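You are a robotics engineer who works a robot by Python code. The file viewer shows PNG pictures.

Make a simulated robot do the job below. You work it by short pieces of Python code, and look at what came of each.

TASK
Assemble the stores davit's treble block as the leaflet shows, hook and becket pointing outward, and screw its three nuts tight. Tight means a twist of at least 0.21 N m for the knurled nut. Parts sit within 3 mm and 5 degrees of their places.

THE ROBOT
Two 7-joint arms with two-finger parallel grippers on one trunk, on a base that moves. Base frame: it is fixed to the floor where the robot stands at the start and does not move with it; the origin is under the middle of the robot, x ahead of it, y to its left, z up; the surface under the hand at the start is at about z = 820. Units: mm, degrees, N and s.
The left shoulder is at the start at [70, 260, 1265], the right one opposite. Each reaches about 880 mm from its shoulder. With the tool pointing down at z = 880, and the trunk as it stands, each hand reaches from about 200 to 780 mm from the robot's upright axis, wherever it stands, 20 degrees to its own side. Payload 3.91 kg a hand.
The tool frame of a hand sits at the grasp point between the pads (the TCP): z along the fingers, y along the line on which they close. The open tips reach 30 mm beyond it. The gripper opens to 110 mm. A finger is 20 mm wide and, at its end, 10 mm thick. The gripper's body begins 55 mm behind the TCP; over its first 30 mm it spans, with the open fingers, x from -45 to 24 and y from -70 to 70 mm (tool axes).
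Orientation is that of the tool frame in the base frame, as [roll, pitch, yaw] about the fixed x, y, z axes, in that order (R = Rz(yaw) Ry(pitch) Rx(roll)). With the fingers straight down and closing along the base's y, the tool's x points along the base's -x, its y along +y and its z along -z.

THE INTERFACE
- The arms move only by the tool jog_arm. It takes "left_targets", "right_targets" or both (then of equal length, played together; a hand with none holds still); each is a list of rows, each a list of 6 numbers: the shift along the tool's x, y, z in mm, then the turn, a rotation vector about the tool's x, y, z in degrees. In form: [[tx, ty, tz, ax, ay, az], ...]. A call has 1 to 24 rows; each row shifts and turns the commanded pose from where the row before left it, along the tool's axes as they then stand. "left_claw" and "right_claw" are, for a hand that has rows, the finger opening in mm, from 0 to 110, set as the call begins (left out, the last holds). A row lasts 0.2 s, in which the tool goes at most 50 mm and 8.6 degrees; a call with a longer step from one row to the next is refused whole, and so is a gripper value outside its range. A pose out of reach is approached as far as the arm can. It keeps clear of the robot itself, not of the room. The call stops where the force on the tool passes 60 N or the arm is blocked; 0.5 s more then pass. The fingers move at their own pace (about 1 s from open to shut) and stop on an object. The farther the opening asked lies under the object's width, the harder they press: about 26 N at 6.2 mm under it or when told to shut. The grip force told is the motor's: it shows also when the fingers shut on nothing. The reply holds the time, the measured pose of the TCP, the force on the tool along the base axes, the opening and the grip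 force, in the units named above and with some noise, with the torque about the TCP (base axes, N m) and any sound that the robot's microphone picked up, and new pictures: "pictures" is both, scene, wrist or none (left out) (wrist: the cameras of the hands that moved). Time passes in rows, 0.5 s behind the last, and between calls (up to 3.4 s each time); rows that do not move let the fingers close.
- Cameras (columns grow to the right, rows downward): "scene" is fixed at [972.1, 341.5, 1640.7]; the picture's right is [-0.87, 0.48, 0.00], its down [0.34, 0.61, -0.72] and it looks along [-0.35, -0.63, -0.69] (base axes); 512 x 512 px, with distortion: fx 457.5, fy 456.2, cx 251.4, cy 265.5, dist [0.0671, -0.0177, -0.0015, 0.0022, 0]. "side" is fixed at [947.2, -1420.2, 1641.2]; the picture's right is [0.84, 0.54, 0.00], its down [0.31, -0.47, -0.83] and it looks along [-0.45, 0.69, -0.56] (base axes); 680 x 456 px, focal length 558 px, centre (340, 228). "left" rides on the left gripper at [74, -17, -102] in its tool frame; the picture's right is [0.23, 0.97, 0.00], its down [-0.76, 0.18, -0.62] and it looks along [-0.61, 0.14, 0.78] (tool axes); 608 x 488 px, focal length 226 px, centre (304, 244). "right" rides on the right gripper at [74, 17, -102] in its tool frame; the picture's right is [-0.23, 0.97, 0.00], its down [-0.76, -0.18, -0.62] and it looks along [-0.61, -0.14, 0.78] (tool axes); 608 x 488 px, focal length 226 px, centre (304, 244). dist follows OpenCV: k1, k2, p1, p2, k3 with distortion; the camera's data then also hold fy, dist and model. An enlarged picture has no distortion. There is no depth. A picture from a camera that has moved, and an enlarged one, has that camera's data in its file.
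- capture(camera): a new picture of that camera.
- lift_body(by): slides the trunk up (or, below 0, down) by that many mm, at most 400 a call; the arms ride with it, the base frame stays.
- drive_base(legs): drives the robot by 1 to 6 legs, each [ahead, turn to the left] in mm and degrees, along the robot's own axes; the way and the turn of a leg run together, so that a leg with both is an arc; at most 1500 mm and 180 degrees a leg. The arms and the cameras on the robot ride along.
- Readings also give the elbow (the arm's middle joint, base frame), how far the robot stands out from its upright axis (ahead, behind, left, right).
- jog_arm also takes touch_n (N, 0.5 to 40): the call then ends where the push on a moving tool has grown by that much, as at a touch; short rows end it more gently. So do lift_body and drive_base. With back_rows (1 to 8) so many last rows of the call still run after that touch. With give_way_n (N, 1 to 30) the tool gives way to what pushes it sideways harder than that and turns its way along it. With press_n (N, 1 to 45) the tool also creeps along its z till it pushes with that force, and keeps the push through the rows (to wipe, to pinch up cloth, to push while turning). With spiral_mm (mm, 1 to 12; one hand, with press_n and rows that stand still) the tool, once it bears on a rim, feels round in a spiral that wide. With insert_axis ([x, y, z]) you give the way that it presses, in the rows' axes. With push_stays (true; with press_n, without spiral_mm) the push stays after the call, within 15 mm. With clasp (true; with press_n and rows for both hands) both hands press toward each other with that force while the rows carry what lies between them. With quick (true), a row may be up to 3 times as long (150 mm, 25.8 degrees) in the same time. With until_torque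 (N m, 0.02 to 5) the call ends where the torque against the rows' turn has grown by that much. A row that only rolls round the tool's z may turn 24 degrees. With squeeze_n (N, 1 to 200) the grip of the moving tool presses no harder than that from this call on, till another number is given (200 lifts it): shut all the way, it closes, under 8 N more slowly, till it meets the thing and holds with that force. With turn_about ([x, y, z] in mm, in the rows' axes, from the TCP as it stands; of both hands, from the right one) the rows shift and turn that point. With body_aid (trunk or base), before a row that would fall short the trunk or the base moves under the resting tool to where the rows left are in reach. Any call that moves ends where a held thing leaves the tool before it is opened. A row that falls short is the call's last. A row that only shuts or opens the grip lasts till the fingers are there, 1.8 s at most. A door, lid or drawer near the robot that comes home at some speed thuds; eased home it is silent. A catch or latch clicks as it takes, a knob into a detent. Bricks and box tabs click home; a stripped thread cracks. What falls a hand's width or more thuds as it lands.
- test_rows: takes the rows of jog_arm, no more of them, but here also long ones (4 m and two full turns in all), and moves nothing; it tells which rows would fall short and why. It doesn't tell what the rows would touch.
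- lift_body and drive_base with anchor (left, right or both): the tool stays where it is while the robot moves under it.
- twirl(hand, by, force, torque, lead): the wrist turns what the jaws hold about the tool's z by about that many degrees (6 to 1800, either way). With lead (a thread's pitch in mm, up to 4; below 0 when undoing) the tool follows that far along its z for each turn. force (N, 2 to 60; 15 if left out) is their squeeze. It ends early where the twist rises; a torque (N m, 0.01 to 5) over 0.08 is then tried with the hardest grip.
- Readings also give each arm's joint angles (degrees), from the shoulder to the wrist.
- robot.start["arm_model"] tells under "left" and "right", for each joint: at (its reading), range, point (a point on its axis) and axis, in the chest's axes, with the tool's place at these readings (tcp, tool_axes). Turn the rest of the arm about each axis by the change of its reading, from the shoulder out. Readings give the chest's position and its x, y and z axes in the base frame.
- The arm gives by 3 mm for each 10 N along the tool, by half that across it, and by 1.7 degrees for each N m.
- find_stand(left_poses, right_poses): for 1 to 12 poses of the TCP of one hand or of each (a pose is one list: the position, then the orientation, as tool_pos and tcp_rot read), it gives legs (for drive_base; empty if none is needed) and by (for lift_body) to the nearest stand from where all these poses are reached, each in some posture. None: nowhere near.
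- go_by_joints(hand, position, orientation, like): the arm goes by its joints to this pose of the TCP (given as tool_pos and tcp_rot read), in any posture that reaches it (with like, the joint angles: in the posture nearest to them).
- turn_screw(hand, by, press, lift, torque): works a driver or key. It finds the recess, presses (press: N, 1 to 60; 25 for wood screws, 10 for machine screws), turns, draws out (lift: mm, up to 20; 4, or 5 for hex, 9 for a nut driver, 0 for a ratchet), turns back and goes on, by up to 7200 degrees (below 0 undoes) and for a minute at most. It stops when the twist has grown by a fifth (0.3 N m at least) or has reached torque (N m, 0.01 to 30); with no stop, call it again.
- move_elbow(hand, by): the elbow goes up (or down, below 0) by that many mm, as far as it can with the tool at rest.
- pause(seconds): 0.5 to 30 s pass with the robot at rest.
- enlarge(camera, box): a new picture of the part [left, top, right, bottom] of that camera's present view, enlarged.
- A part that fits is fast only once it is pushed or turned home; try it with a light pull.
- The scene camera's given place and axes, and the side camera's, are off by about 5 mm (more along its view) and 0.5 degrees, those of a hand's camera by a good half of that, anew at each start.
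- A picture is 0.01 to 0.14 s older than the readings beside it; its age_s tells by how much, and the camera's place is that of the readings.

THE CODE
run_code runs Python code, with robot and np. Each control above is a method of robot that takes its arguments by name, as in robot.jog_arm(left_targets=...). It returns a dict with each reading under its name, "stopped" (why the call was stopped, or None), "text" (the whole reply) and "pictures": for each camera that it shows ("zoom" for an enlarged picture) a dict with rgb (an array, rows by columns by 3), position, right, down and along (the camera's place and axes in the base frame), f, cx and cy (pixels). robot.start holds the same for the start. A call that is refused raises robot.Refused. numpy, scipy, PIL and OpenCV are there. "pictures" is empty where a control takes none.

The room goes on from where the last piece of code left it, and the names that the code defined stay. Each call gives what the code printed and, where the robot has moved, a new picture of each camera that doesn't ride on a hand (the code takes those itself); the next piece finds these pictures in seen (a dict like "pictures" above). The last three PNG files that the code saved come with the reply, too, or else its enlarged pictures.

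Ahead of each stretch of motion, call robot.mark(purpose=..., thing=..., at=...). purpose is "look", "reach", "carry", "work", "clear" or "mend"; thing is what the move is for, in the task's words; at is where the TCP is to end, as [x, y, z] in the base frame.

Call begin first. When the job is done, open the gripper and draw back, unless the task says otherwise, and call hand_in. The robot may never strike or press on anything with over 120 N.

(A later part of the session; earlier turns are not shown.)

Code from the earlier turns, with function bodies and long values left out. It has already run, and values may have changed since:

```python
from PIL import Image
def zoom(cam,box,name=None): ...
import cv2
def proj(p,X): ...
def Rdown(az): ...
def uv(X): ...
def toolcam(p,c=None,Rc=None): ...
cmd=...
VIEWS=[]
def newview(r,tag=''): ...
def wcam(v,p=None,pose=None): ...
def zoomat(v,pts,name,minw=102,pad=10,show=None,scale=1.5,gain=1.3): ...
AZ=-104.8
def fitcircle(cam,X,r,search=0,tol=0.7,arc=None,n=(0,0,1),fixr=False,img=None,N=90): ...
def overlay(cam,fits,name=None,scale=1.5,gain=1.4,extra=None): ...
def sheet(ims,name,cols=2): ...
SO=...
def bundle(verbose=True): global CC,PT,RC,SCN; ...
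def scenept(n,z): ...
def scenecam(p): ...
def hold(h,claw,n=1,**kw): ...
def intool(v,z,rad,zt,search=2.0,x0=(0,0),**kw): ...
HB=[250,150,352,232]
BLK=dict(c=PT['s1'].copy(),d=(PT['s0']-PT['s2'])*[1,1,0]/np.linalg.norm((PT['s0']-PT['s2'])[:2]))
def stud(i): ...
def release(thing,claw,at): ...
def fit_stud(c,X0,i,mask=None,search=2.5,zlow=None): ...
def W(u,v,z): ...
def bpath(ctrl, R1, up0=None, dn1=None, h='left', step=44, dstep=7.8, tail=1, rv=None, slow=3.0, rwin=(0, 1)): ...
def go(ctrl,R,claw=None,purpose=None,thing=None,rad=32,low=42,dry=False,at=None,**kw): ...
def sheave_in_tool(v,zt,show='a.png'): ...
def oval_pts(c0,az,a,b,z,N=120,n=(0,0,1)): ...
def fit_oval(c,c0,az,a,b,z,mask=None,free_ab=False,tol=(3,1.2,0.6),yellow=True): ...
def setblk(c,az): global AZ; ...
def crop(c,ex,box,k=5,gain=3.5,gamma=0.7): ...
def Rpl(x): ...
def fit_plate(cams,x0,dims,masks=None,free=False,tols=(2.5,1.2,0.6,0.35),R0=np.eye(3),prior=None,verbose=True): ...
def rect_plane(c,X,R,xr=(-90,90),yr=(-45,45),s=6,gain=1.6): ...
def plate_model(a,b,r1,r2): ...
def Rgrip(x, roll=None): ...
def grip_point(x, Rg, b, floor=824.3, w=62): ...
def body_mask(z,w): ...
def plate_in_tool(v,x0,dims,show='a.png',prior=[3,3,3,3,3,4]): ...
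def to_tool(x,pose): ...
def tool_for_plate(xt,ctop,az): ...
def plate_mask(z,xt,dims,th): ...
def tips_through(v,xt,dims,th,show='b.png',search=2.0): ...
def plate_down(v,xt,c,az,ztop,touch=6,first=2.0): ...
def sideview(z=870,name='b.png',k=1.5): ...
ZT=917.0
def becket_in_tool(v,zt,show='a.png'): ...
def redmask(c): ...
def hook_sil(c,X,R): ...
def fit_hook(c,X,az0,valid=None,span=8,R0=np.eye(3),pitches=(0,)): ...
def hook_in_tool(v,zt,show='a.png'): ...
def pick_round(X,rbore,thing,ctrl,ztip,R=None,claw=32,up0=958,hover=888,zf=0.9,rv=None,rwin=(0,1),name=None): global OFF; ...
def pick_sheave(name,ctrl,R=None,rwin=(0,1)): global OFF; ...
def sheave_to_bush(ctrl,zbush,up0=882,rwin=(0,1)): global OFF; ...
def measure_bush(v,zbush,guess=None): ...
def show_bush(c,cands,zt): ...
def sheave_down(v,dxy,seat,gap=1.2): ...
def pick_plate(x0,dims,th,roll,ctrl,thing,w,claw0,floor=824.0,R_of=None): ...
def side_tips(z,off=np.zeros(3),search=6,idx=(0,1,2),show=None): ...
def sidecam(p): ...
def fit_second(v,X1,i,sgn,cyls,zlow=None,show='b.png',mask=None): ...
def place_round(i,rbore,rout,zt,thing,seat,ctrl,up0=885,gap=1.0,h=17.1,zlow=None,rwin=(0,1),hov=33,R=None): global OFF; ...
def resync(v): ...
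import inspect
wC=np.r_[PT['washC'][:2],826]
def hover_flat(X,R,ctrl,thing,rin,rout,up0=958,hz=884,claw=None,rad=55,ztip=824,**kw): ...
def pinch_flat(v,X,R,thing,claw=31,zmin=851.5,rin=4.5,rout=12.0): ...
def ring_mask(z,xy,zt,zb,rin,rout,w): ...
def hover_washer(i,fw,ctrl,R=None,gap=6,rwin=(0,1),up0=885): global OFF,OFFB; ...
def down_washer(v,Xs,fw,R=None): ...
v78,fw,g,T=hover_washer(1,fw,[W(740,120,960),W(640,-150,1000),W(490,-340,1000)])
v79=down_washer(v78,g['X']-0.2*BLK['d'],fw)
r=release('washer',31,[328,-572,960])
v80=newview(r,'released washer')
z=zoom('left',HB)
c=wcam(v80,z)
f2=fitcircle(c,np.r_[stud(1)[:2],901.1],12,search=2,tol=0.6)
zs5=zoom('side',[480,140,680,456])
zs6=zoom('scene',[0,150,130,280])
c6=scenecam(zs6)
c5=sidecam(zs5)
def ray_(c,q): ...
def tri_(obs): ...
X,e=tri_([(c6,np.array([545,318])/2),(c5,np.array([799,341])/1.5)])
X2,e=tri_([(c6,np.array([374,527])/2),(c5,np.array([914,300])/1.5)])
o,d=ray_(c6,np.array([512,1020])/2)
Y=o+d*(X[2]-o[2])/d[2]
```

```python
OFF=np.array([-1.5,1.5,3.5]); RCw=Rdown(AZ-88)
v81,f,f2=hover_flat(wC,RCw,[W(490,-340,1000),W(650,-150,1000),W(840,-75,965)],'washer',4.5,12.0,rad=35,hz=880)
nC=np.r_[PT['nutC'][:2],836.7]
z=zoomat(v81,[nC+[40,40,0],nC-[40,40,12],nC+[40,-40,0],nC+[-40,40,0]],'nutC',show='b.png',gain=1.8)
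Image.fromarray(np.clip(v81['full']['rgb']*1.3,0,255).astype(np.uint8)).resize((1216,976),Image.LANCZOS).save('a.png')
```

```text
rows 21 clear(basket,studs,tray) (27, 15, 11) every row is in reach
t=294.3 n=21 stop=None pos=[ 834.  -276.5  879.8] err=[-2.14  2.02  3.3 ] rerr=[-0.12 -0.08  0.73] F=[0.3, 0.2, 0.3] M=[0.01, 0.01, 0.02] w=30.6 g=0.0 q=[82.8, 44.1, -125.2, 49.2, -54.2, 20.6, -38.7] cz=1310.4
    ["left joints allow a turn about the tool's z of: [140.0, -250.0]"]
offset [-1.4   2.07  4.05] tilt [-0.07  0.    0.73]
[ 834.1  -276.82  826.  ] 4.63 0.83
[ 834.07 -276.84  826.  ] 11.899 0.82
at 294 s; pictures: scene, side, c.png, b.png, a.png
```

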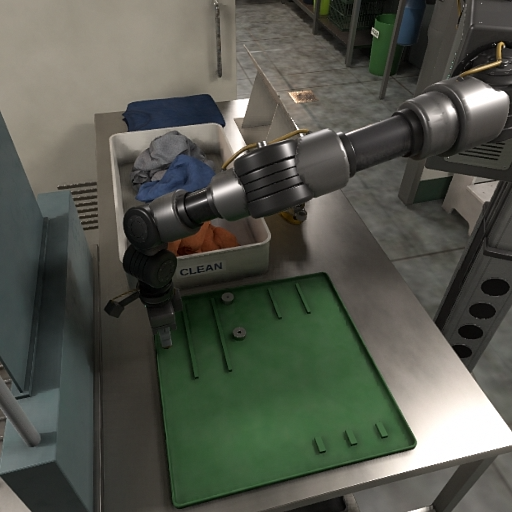

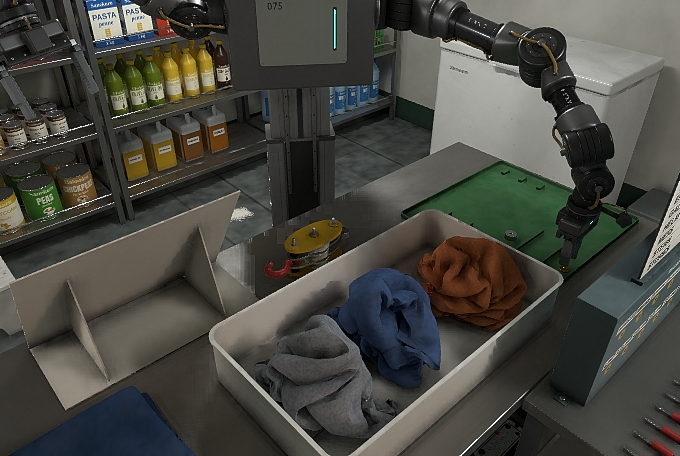

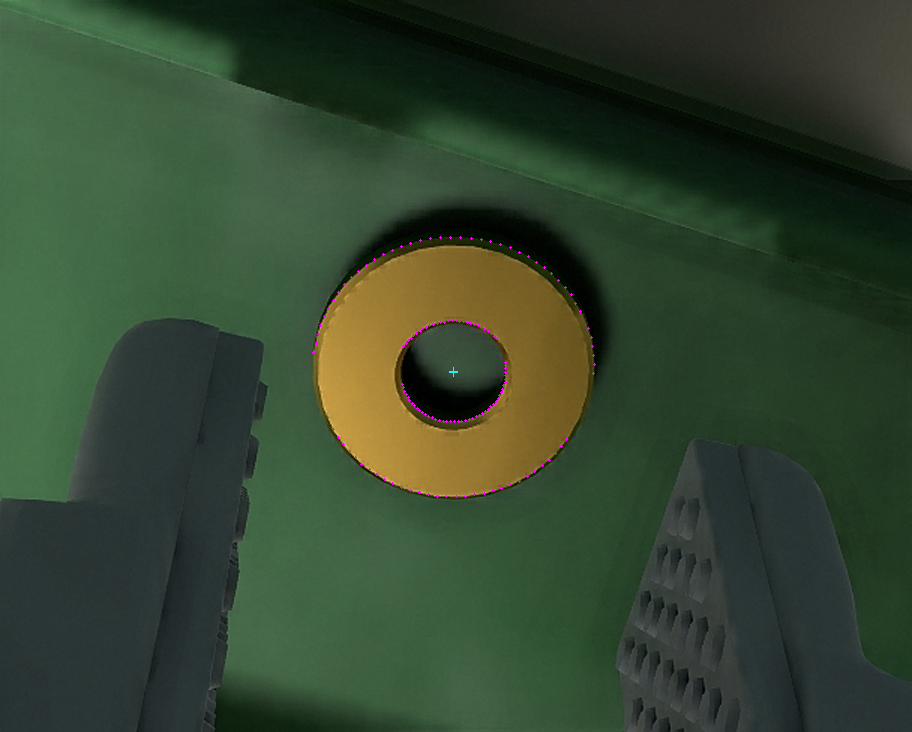

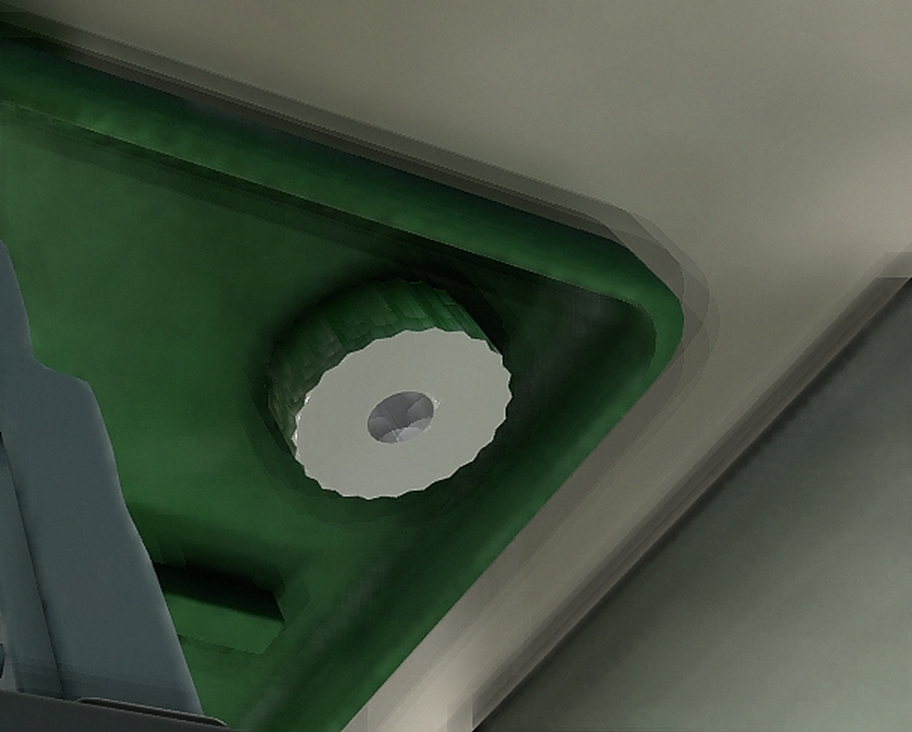

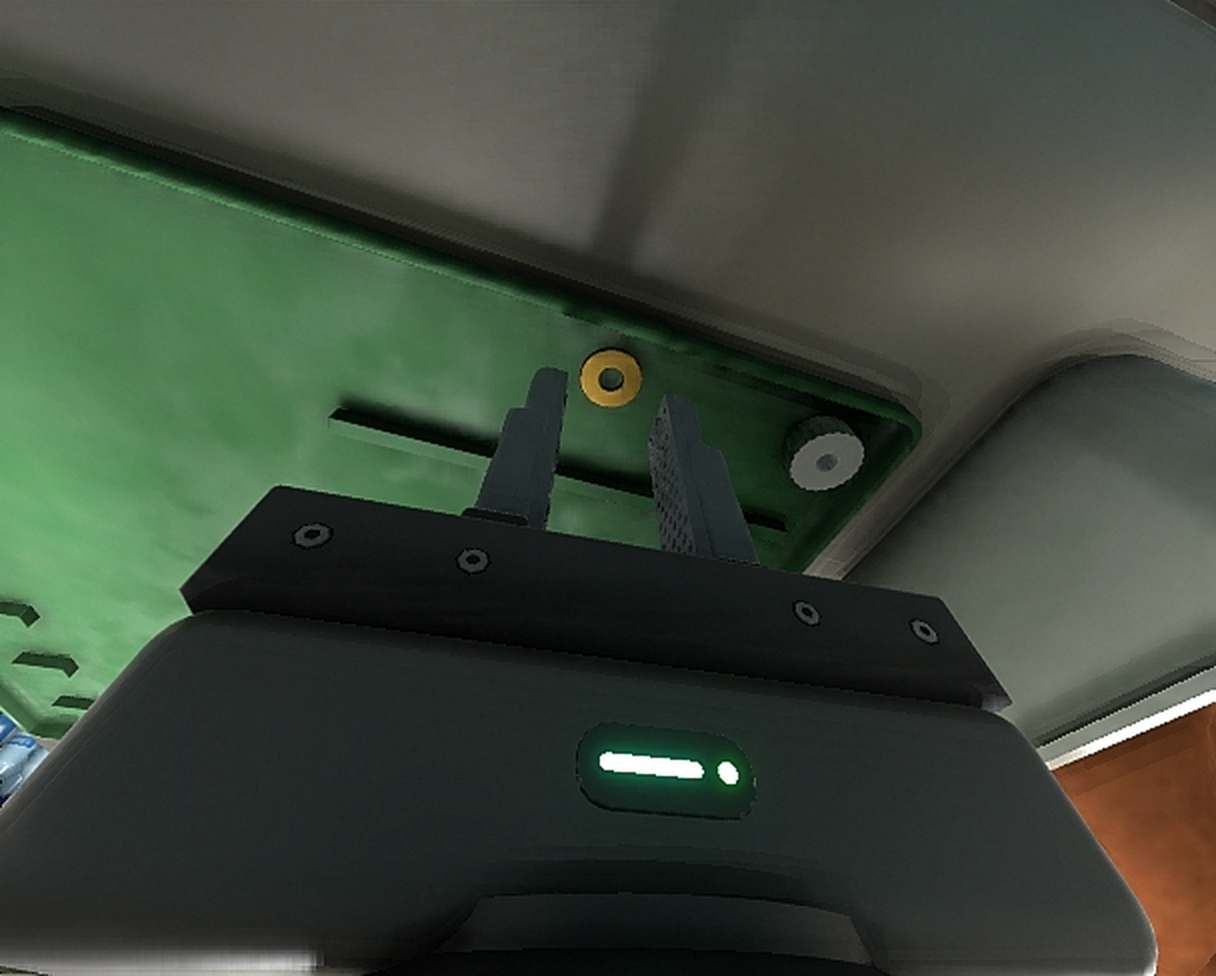

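```python
v81['z']['basket']=zoom('left',[400,130,608,420])
v82,fw=pinch_flat(v81,f['X'],RCw,'washer')
z=zoomat(v82,[nC+[30,30,0],nC-[30,30,12],nC+[30,-30,0],nC+[-30,30,0]],'nutC',show='b.png',gain=1.8)
```

```text
t=296.7 n=7 stop=None pos=[ 834.2 -275.8  854.2] err=[-1.3   3.09  7.25] rerr=[-0.19 -0.08  0.46] F=[-0.1, -0.8, 0.5] M=[0.02, 0.0, 0.06] w=30.6 g=0.1 q=[79.0, 41.9, -125.6, 44.6, -51.5, 22.4, -39.9] cz=1310.4
    ["left joints allow a turn about the tool's z of: [140.0, -260.0]", 'a touch in row 6; it went on from row 7']
at [ 835.2  -275.43  855.19]
in tool [-0.11  0.75 28.5 ] 4.603 0.81
Traceback (most recent call last):
  File "code122", line 2, in <module>
    v82,fw=pinch_flat(v81,f['X'],RCw,'washer')
           ~~~~~~~~~~^^^^^^^^^^^^^^^^^^^^^^^^^
  File "code113", line 9, in pinch_flat
    assert r['stopped'] and np.abs(f['X'][:2]).max()<2.5 and v2_['pose'][0][2]<856.5
           ^^^^^^^^^^^^^^^^^^^^^^^^^^^^^^^^^^^^^^^^^^^^^^^^^^^^^^^^^^^^^^^^^^^^^^^^^
AssertionError
at 297 s; pictures: scene, side, 577_zoom.png, 580_zoom.png
```

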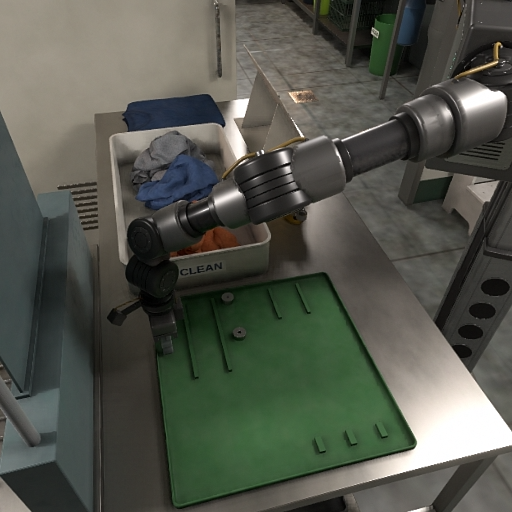

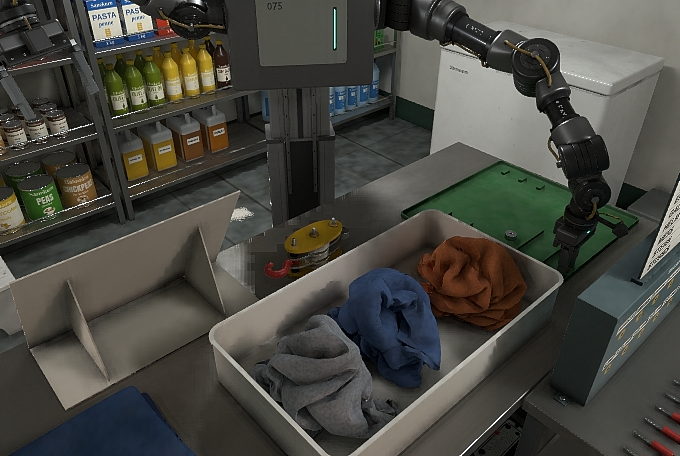

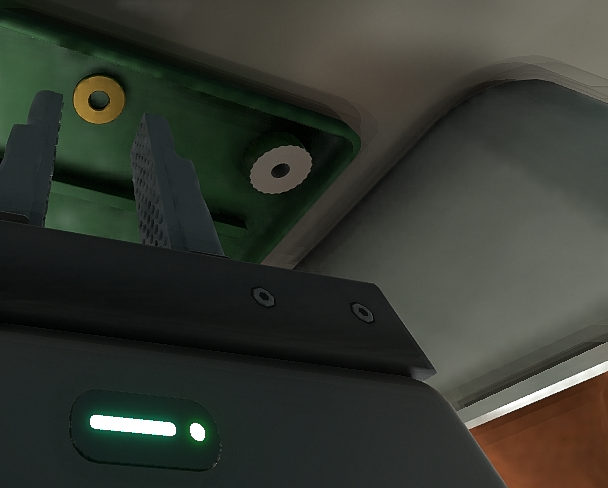

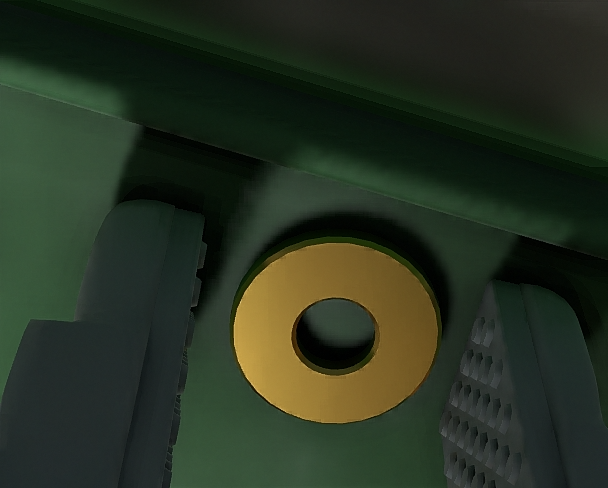

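```python
v82a=VIEWS[-1]; resync(v82a); print(cmd['left'][0], v82a['pose'][0]-cmd['left'][0])
r=hold('left',0); v82=newview(r,'grip washer')
z=zoom('left',HB); v82['z']['held']=z; fw,c=intool(v82,z,4.5,28.5); f2,c=intool(v82,z,12,28.5)
for g in (fw,f2): print('in tool',g['X'],round(g['r'],3),round(g['frac'],2))
overlay(c,[fw,f2],'a.png',1.5)
z=zoomat(v82,[nC+[30,30,0],nC-[30,30,12],nC+[30,-30,0],nC+[-30,30,0]],'nutC',show='b.png',gain=1.8)
```

```text
[ 835.5  -278.89  851.14] [-0.3   3.47  4.05]
t=297.3 n=1 stop=None pos=[ 834.4 -275.8  854.2] err=[-1.1   3.09  3.06] rerr=[-0.17  0.02  0.46] F=[-0.6, 0.2, 0.2] M=[0.04, 0.03, 0.0] w=22.5 g=26.7 q=[79.0, 41.9, -125.6, 44.5, -51.5, 22.4, -39.9] cz=1310.4
    ["left joints allow a turn about the tool's z of: [140.0, -260.0]"]
in tool [-0.27 -0.06 28.5 ] 4.604 0.79
in tool [-0.29  0.02 28.5 ] 11.892 0.76
at 297 s; pictures: scene, side, a.png, b.png
```

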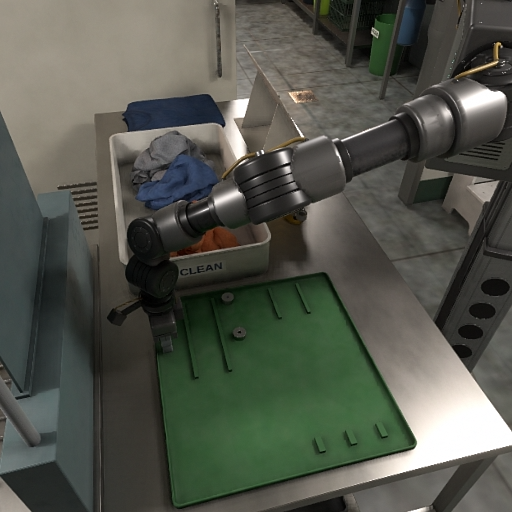

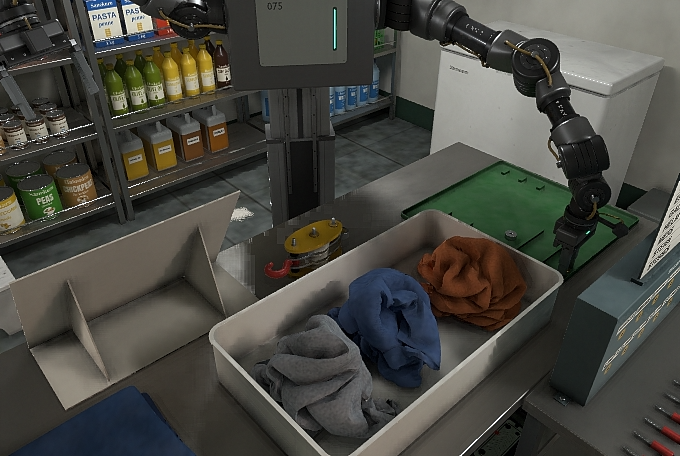

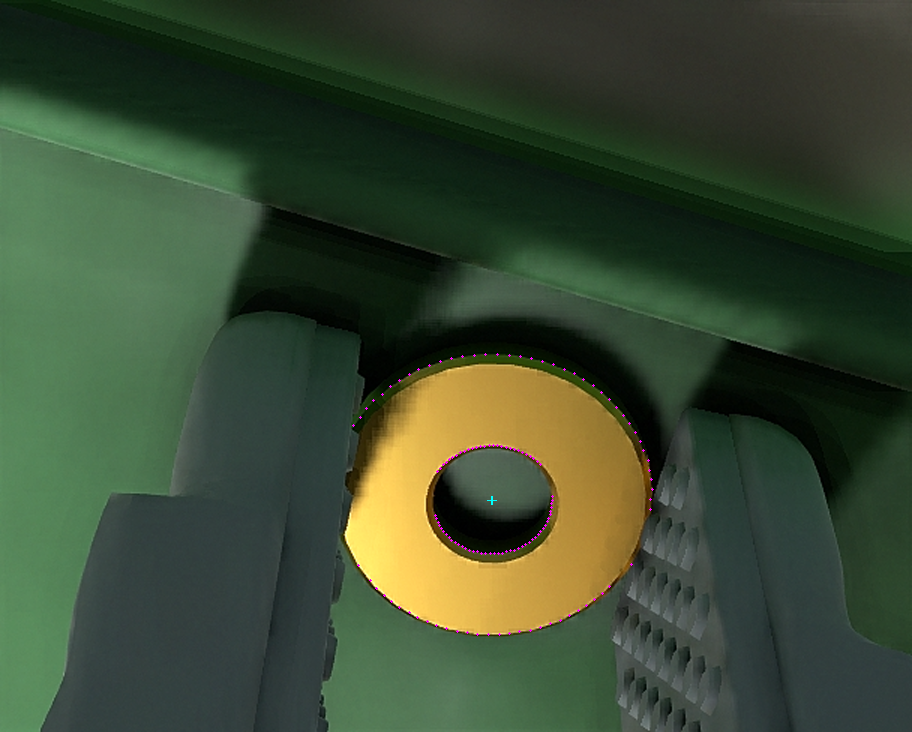

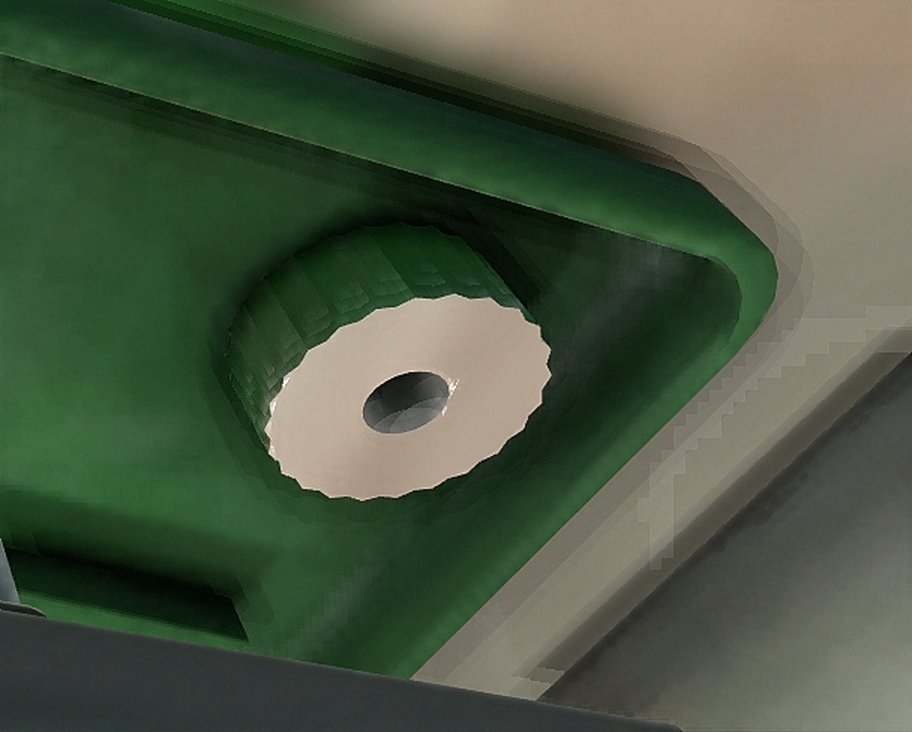

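```python
OFFB=np.array([1.5,-1.2,2.2])
v83,fw,g,T=hover_washer(2,fw,[W(840,-75,975),W(650,-150,1005),W(490,-370,1000)],rwin=(0.05,0.9))
print('by neighbour',T[1]['X']-60*BLK['d'])
```

```text
rows 22 clear(basket,studs,tray) (34, 8, 29) every row is in reach
t=301.9 n=22 stop=None pos=[ 314.7 -631.3  952.5] err=[ 2.02 -2.41  1.7 ] rerr=[ 0.15 -0.24  0.43] F=[-0.2, 0.1, -0.7] M=[-0.01, -0.05, 0.03] w=22.5 g=25.9 q=[91.9, -12.7, -113.9, 76.4, -66.9, 7.3, 125.9] cz=1306.8
    ["left joints allow a turn about the tool's z of: [320.0, -50.0]"]
in tool [-0.48  0.   28.5 ] 4.494 0.88
tip through bore [ 313.96 -632.03  917.  ] score 6.83 seen 0.24 d [-0.1 -1.7  0. ]
tip 1 [ 328.18 -573.12  917.  ] score 6.06 seen 1.0 d [ 0.08 -1.12  0.  ]
by neighbour [ 314.14 -631.45  917.  ]
at 302 s; pictures: scene, side, a.png, b.png
```

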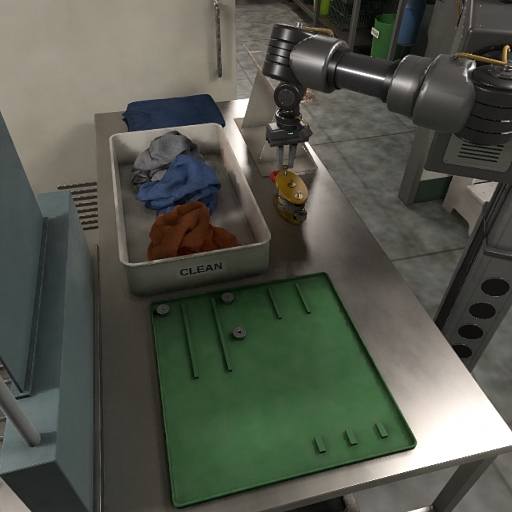

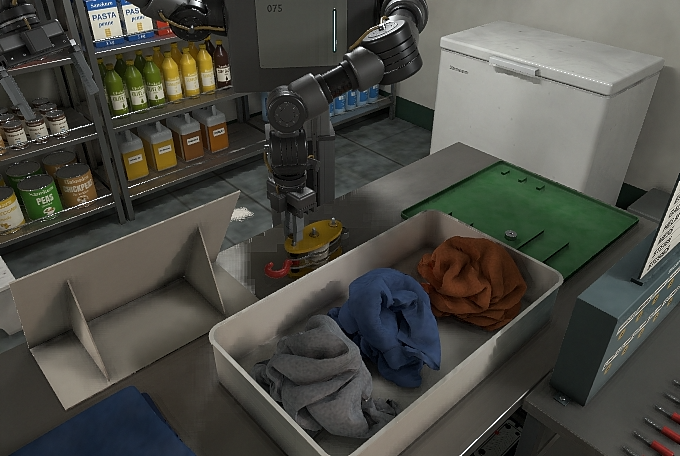

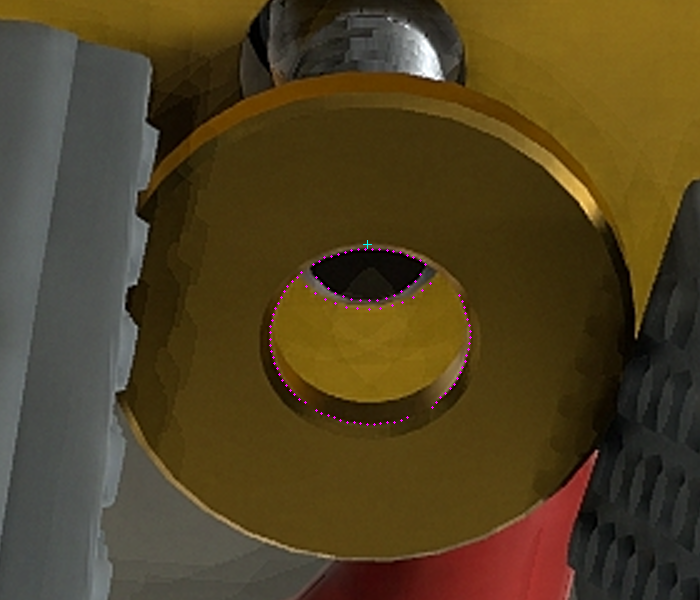

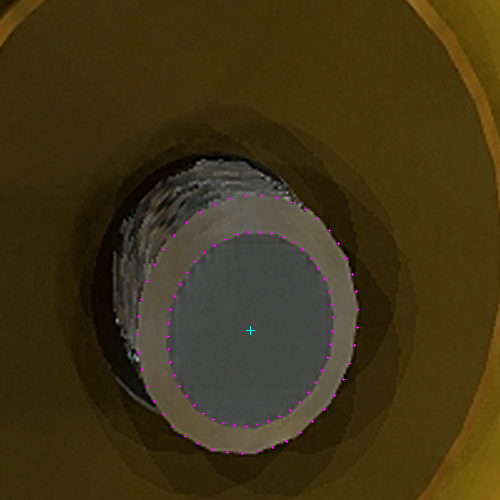

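```python
Xs=0.3*g['X']+0.7*(T[1]['X']-60*BLK['d']); Xs[2]=ZT+0.5
v84=down_washer(v83,Xs,fw)
assert v84['pose'][0][2]-30<905
r=release('washer',37,[314,-631,960]); v85=newview(r,'released washer'); z=zoom('left',HB); overlay(wcam(v85,z),[],'a.png',1.5,1.6)
c=wcam(v85,z); f2=fitcircle(c,np.r_[stud(2)[:2],901.1],12,search=2,tol=0.6); print(f2['X'],f2['r'],f2['frac'])
zsv=sideview(z=880)
Image.fromarray(np.clip(v85['full']['rgb']*1.6,0,255).astype(np.uint8)).resize((1216,976),Image.LANCZOS).save('c.png')
```

```text
shift [  0.14   0.96 -22.9 ]
t=303.3 n=5 stop=None pos=[ 314.2 -629.   927.6] err=[ 1.37 -1.08 -0.3 ] rerr=[-0.04 -0.16  0.64] F=[0.6, 0.3, 1.4] M=[0.02, 0.01, 0.03] w=22.5 g=26.1 q=[89.4, -12.8, -115.2, 75.0, -65.4, 5.6, 124.4] cz=1306.8
    ["left joints allow a turn about the tool's z of: [310.0, -50.0]"]
underside at 899.5071706506749
[ 314.19 -629.99  901.1 ] 11.969629302195232 0.7666666666666667
at 304 s; pictures: scene, side, a.png, b.png, c.png
```

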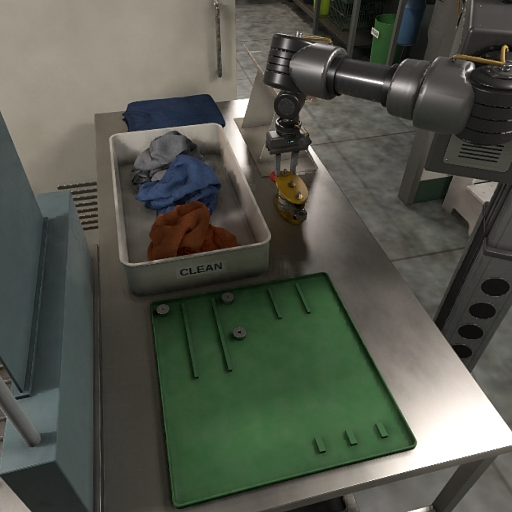

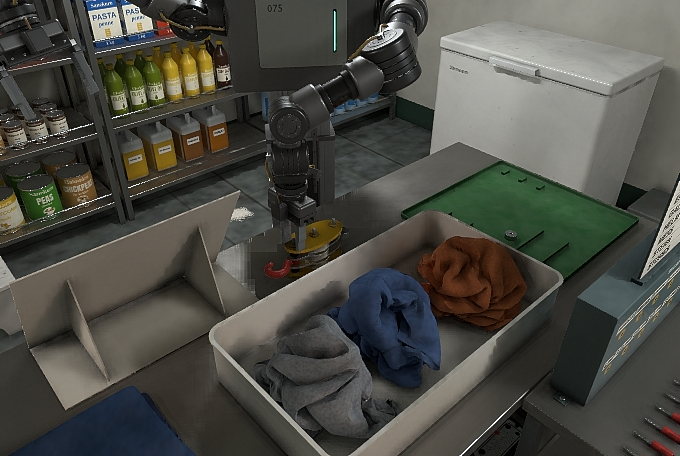

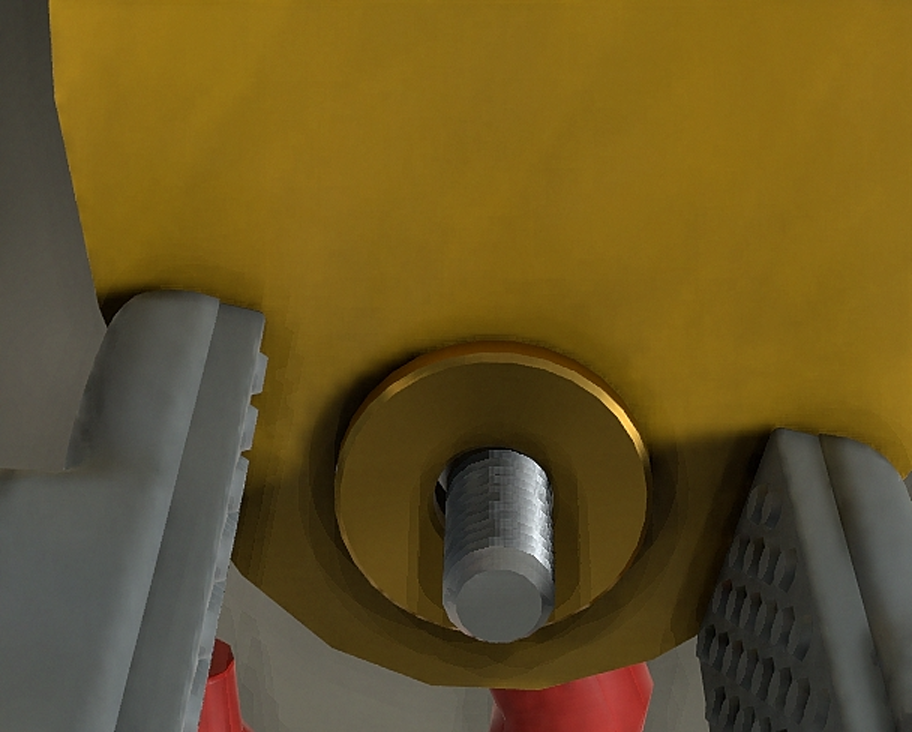

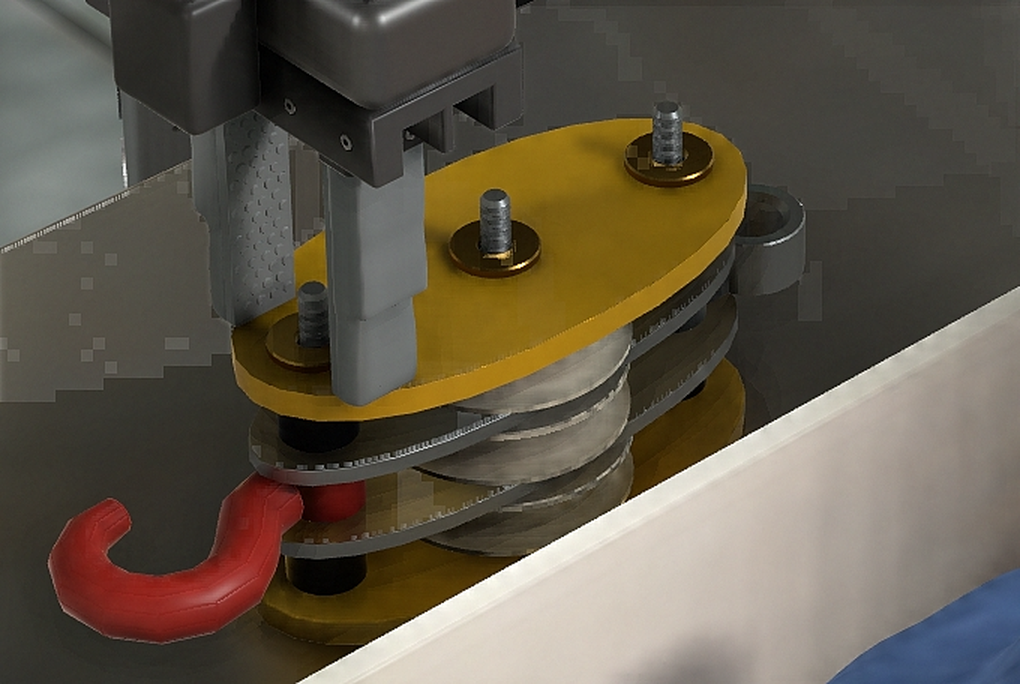

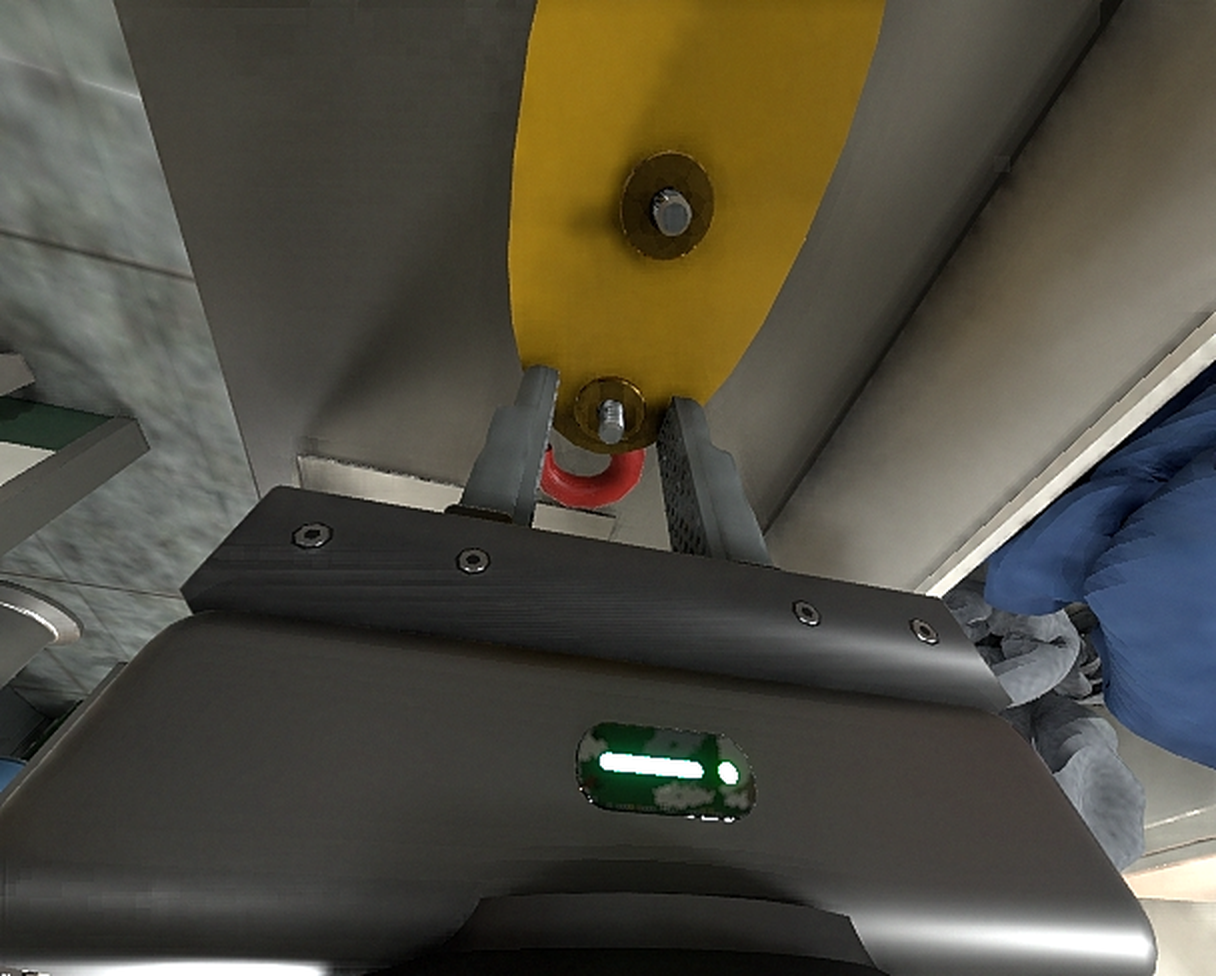

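```python
z=zoomat(v85,[stud(2)+[0,0,-55]-BLK['d']*50],'hook',minw=110); c=wcam(v85,z)
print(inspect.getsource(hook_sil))
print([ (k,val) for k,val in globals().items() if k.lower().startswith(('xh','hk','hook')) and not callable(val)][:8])
# gripper body's half width
ct=toolcam(v85['full'])
for q in ((278/2,487/2),(942/2,598/2),(180/2,592/2),(1012/2,703/2)):
    o,d=ray_(ct,q); print(q,o+d*(24-o[0])/d[0])
zs7=zoom('scene',[135,270,221,356]); c7=scenecam(zs7); Image.fromarray(np.clip(zs7['rgb']*2.0,0,255).astype(np.uint8)).resize((1024,1024),Image.LANCZOS).save('a.png')
cB=wcam(v82,v82['z']['nutC']); cA=wcam(v81,v81['z']['nutC'])
fs=[fitcircle(c_,nC,4.0,search=4,tol=0.6) for c_ in (cA,cB,c7)]
for f in fs: print(f['X'],f['r'],f['frac'])
X,e=tri_([(c_,proj(c_,f['X'])) for c_,f in zip((cA,cB,c7),fs)]); print(X,uv(X),e)
```

```text
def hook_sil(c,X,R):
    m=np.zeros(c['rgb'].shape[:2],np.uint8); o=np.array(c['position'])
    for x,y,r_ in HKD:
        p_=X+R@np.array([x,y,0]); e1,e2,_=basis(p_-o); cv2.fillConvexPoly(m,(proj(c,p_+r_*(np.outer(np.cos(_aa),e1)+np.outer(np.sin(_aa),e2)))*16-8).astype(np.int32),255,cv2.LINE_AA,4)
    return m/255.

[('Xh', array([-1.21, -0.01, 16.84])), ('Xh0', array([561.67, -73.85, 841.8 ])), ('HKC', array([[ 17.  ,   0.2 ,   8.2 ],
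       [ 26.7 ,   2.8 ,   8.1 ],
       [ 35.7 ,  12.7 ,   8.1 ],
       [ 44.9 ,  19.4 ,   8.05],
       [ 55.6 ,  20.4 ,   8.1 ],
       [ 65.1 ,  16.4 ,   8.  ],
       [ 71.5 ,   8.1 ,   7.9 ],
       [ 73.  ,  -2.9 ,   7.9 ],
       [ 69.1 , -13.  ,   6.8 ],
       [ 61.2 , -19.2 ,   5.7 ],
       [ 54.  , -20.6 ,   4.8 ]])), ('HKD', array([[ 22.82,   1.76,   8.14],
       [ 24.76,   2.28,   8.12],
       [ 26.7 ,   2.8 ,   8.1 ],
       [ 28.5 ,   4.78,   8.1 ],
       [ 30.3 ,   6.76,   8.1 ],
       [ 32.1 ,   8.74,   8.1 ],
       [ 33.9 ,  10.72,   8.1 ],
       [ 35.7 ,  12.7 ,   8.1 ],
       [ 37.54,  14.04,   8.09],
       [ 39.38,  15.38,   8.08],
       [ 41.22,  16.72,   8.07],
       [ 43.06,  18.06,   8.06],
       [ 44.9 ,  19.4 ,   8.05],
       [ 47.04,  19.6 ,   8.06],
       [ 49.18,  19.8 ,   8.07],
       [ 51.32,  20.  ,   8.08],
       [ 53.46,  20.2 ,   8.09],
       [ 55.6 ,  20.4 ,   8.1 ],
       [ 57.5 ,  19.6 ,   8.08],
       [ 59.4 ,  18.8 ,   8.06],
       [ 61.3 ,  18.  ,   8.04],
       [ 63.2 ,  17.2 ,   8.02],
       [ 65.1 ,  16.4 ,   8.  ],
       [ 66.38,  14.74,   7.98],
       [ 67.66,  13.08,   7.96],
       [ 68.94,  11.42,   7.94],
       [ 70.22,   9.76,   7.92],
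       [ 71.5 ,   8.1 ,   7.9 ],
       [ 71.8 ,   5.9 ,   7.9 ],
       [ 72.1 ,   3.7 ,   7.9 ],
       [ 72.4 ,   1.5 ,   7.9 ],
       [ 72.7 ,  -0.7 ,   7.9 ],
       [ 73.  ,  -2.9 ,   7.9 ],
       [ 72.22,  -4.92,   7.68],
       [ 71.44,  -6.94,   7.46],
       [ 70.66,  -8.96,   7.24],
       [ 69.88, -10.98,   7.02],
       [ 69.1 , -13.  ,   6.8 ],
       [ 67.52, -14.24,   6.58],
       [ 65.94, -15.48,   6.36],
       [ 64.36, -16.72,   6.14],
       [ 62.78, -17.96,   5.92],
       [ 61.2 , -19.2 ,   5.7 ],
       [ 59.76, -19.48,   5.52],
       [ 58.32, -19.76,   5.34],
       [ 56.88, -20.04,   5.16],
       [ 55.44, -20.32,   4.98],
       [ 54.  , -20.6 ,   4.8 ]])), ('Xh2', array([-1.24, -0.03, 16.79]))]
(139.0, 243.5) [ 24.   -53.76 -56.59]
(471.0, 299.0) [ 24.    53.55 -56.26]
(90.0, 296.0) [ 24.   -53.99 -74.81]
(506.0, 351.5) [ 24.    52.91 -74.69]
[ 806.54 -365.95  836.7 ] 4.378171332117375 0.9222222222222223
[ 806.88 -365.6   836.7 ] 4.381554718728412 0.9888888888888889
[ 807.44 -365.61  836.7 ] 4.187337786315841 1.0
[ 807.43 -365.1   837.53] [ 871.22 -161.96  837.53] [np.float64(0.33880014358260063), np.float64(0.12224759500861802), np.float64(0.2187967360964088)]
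at 304 s; pictures: a.png
```

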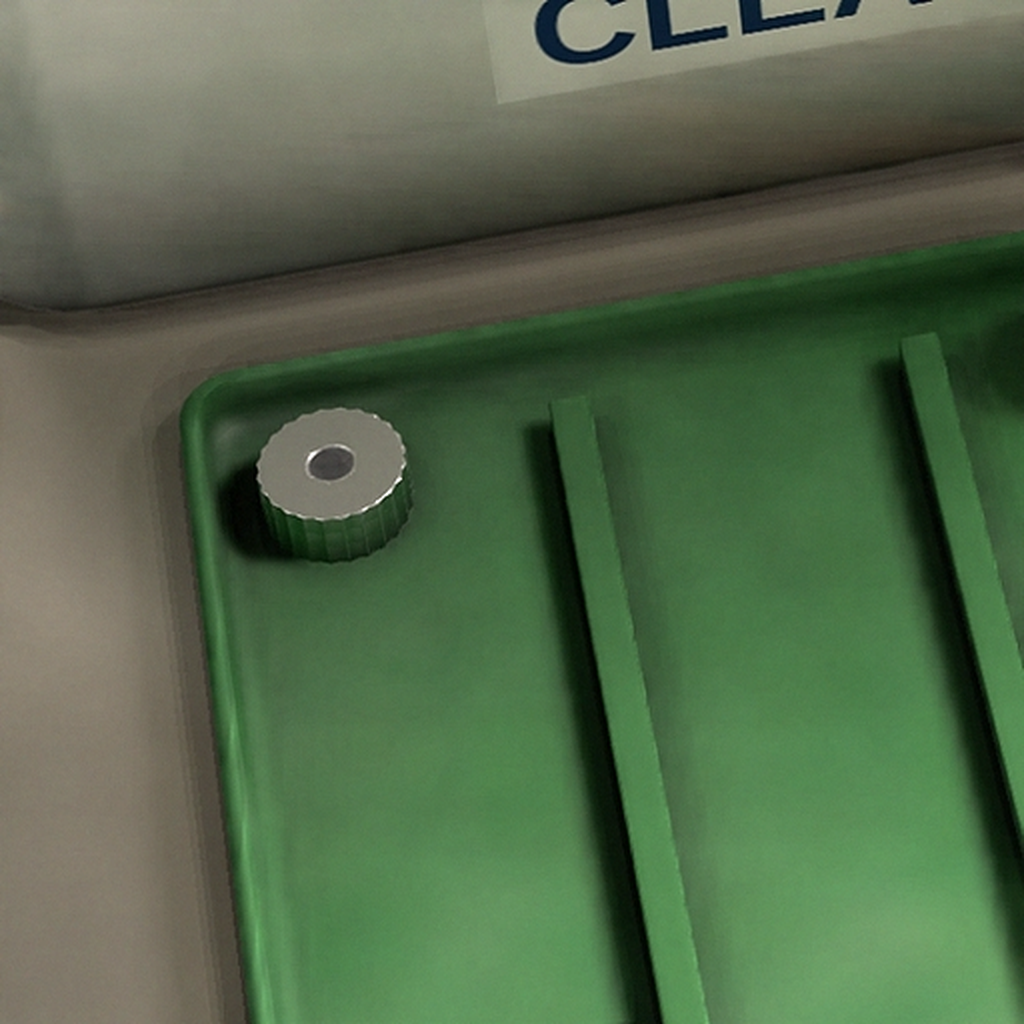

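```python
def bp(c,q,z): o,d=ray_(c,q); return uv(o+d*(z-o[2])/d[2])[:2]
for z_ in (828,832,836):
    print('z',z_)
    print(' far inner B',[bp(cB,np.array(q)/1.5,z_) for q in ((330,150),(710,260))],'A',[bp(cA,np.array(q)/1.5,z_) for q in ((330,205),(640,305))],'scene mid',[bp(c7,np.array(q)/2,z_) for q in ((195,440),(222,700))])
    print(' -v outer B',[bp(cB,np.array(q)/1.5,z_) for q in ((745,345),(410,678))],'A',[bp(cA,np.array(q)/1.5,z_) for q in ((665,360),(342,730))],'scene',[bp(c7,np.array(q)/2,z_) for q in ((230,372),(600,308),(1020,235))])
zs8=zoom('scene',[105,215,215,325]); c8=scenecam(zs8); Image.fromarray(np.clip(zs8['rgb']*1.5,0,255).astype(np.uint8)).resize((1024,1024),Image.LANCZOS).save('a.png')
ck=wcam(v81,v81['z']['basket']); Image.fromarray(np.clip(ck['rgb']*1.5,0,255).astype(np.uint8)).resize((1216,976),Image.LANCZOS).save('b.png')
Xk=np.r_[stud(2)[:2],860.5]
az,pt,im=fit_hook(wcam(v85,v85['z']['hook']),np.r_[314.2,-630.0,860.5],AZ,pitches=(0,1,2,3)); print('wrist hook',az-AZ,pt)
az2,pt2,im2=fit_hook(sidecam(zsv),np.r_[314.2,-630.0,860.5],AZ,pitches=(0,1,2,3)); print('side hook',az2-AZ,pt2)
sheet([im,cv2.resize(im2,(608,488))],'c.png')
```

```text
z 828
 far inner B [array([ 892.58, -143.07]), array([ 891.46, -189.76])] A [array([ 893.05, -141.47]), array([ 891.84, -190.19])] scene mid [array([ 896.48, -183.38]), array([ 898.89, -117.05])]
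 -v outer B [array([ 882.82, -201.84]), array([ 822.89, -200.49])] A [array([ 885.3 , -199.67]), array([ 803.45, -198.92])] scene [array([ 887.73, -199.58]), array([ 813.73, -197.73]), array([ 727.48, -195.67])]
z 832
 far inner B [array([ 894.29, -140.19]), array([ 893.21, -185.48])] A [array([ 894.46, -139.09]), array([ 893.27, -186.58])] scene mid [array([ 896.33, -179.73]), array([ 898.73, -113.72])]
 -v outer B [array([ 884.82, -197.19]), array([ 826.7 , -195.89])] A [array([ 886.91, -195.82]), array([ 807.13, -195.09])] scene [array([ 887.62, -195.85]), array([ 813.99, -194.01]), array([ 728.16, -191.96])]
z 836
 far inner B [array([ 896.  , -137.32]), array([ 894.95, -181.2 ])] A [array([ 895.87, -136.71]), array([ 894.71, -182.98])] scene mid [array([ 896.17, -176.08]), array([ 898.56, -110.4 ])]
 -v outer B [array([ 886.83, -192.55]), array([ 830.51, -191.29])] A [array([ 888.51, -191.97]), array([ 810.8 , -191.26])] scene [array([ 887.51, -192.12]), array([ 814.24, -190.29]), array([ 728.84, -188.25])]
wrist hook 0.75 3
side hook 0.0 0
at 304 s; pictures: a.png, b.png, c.png
```

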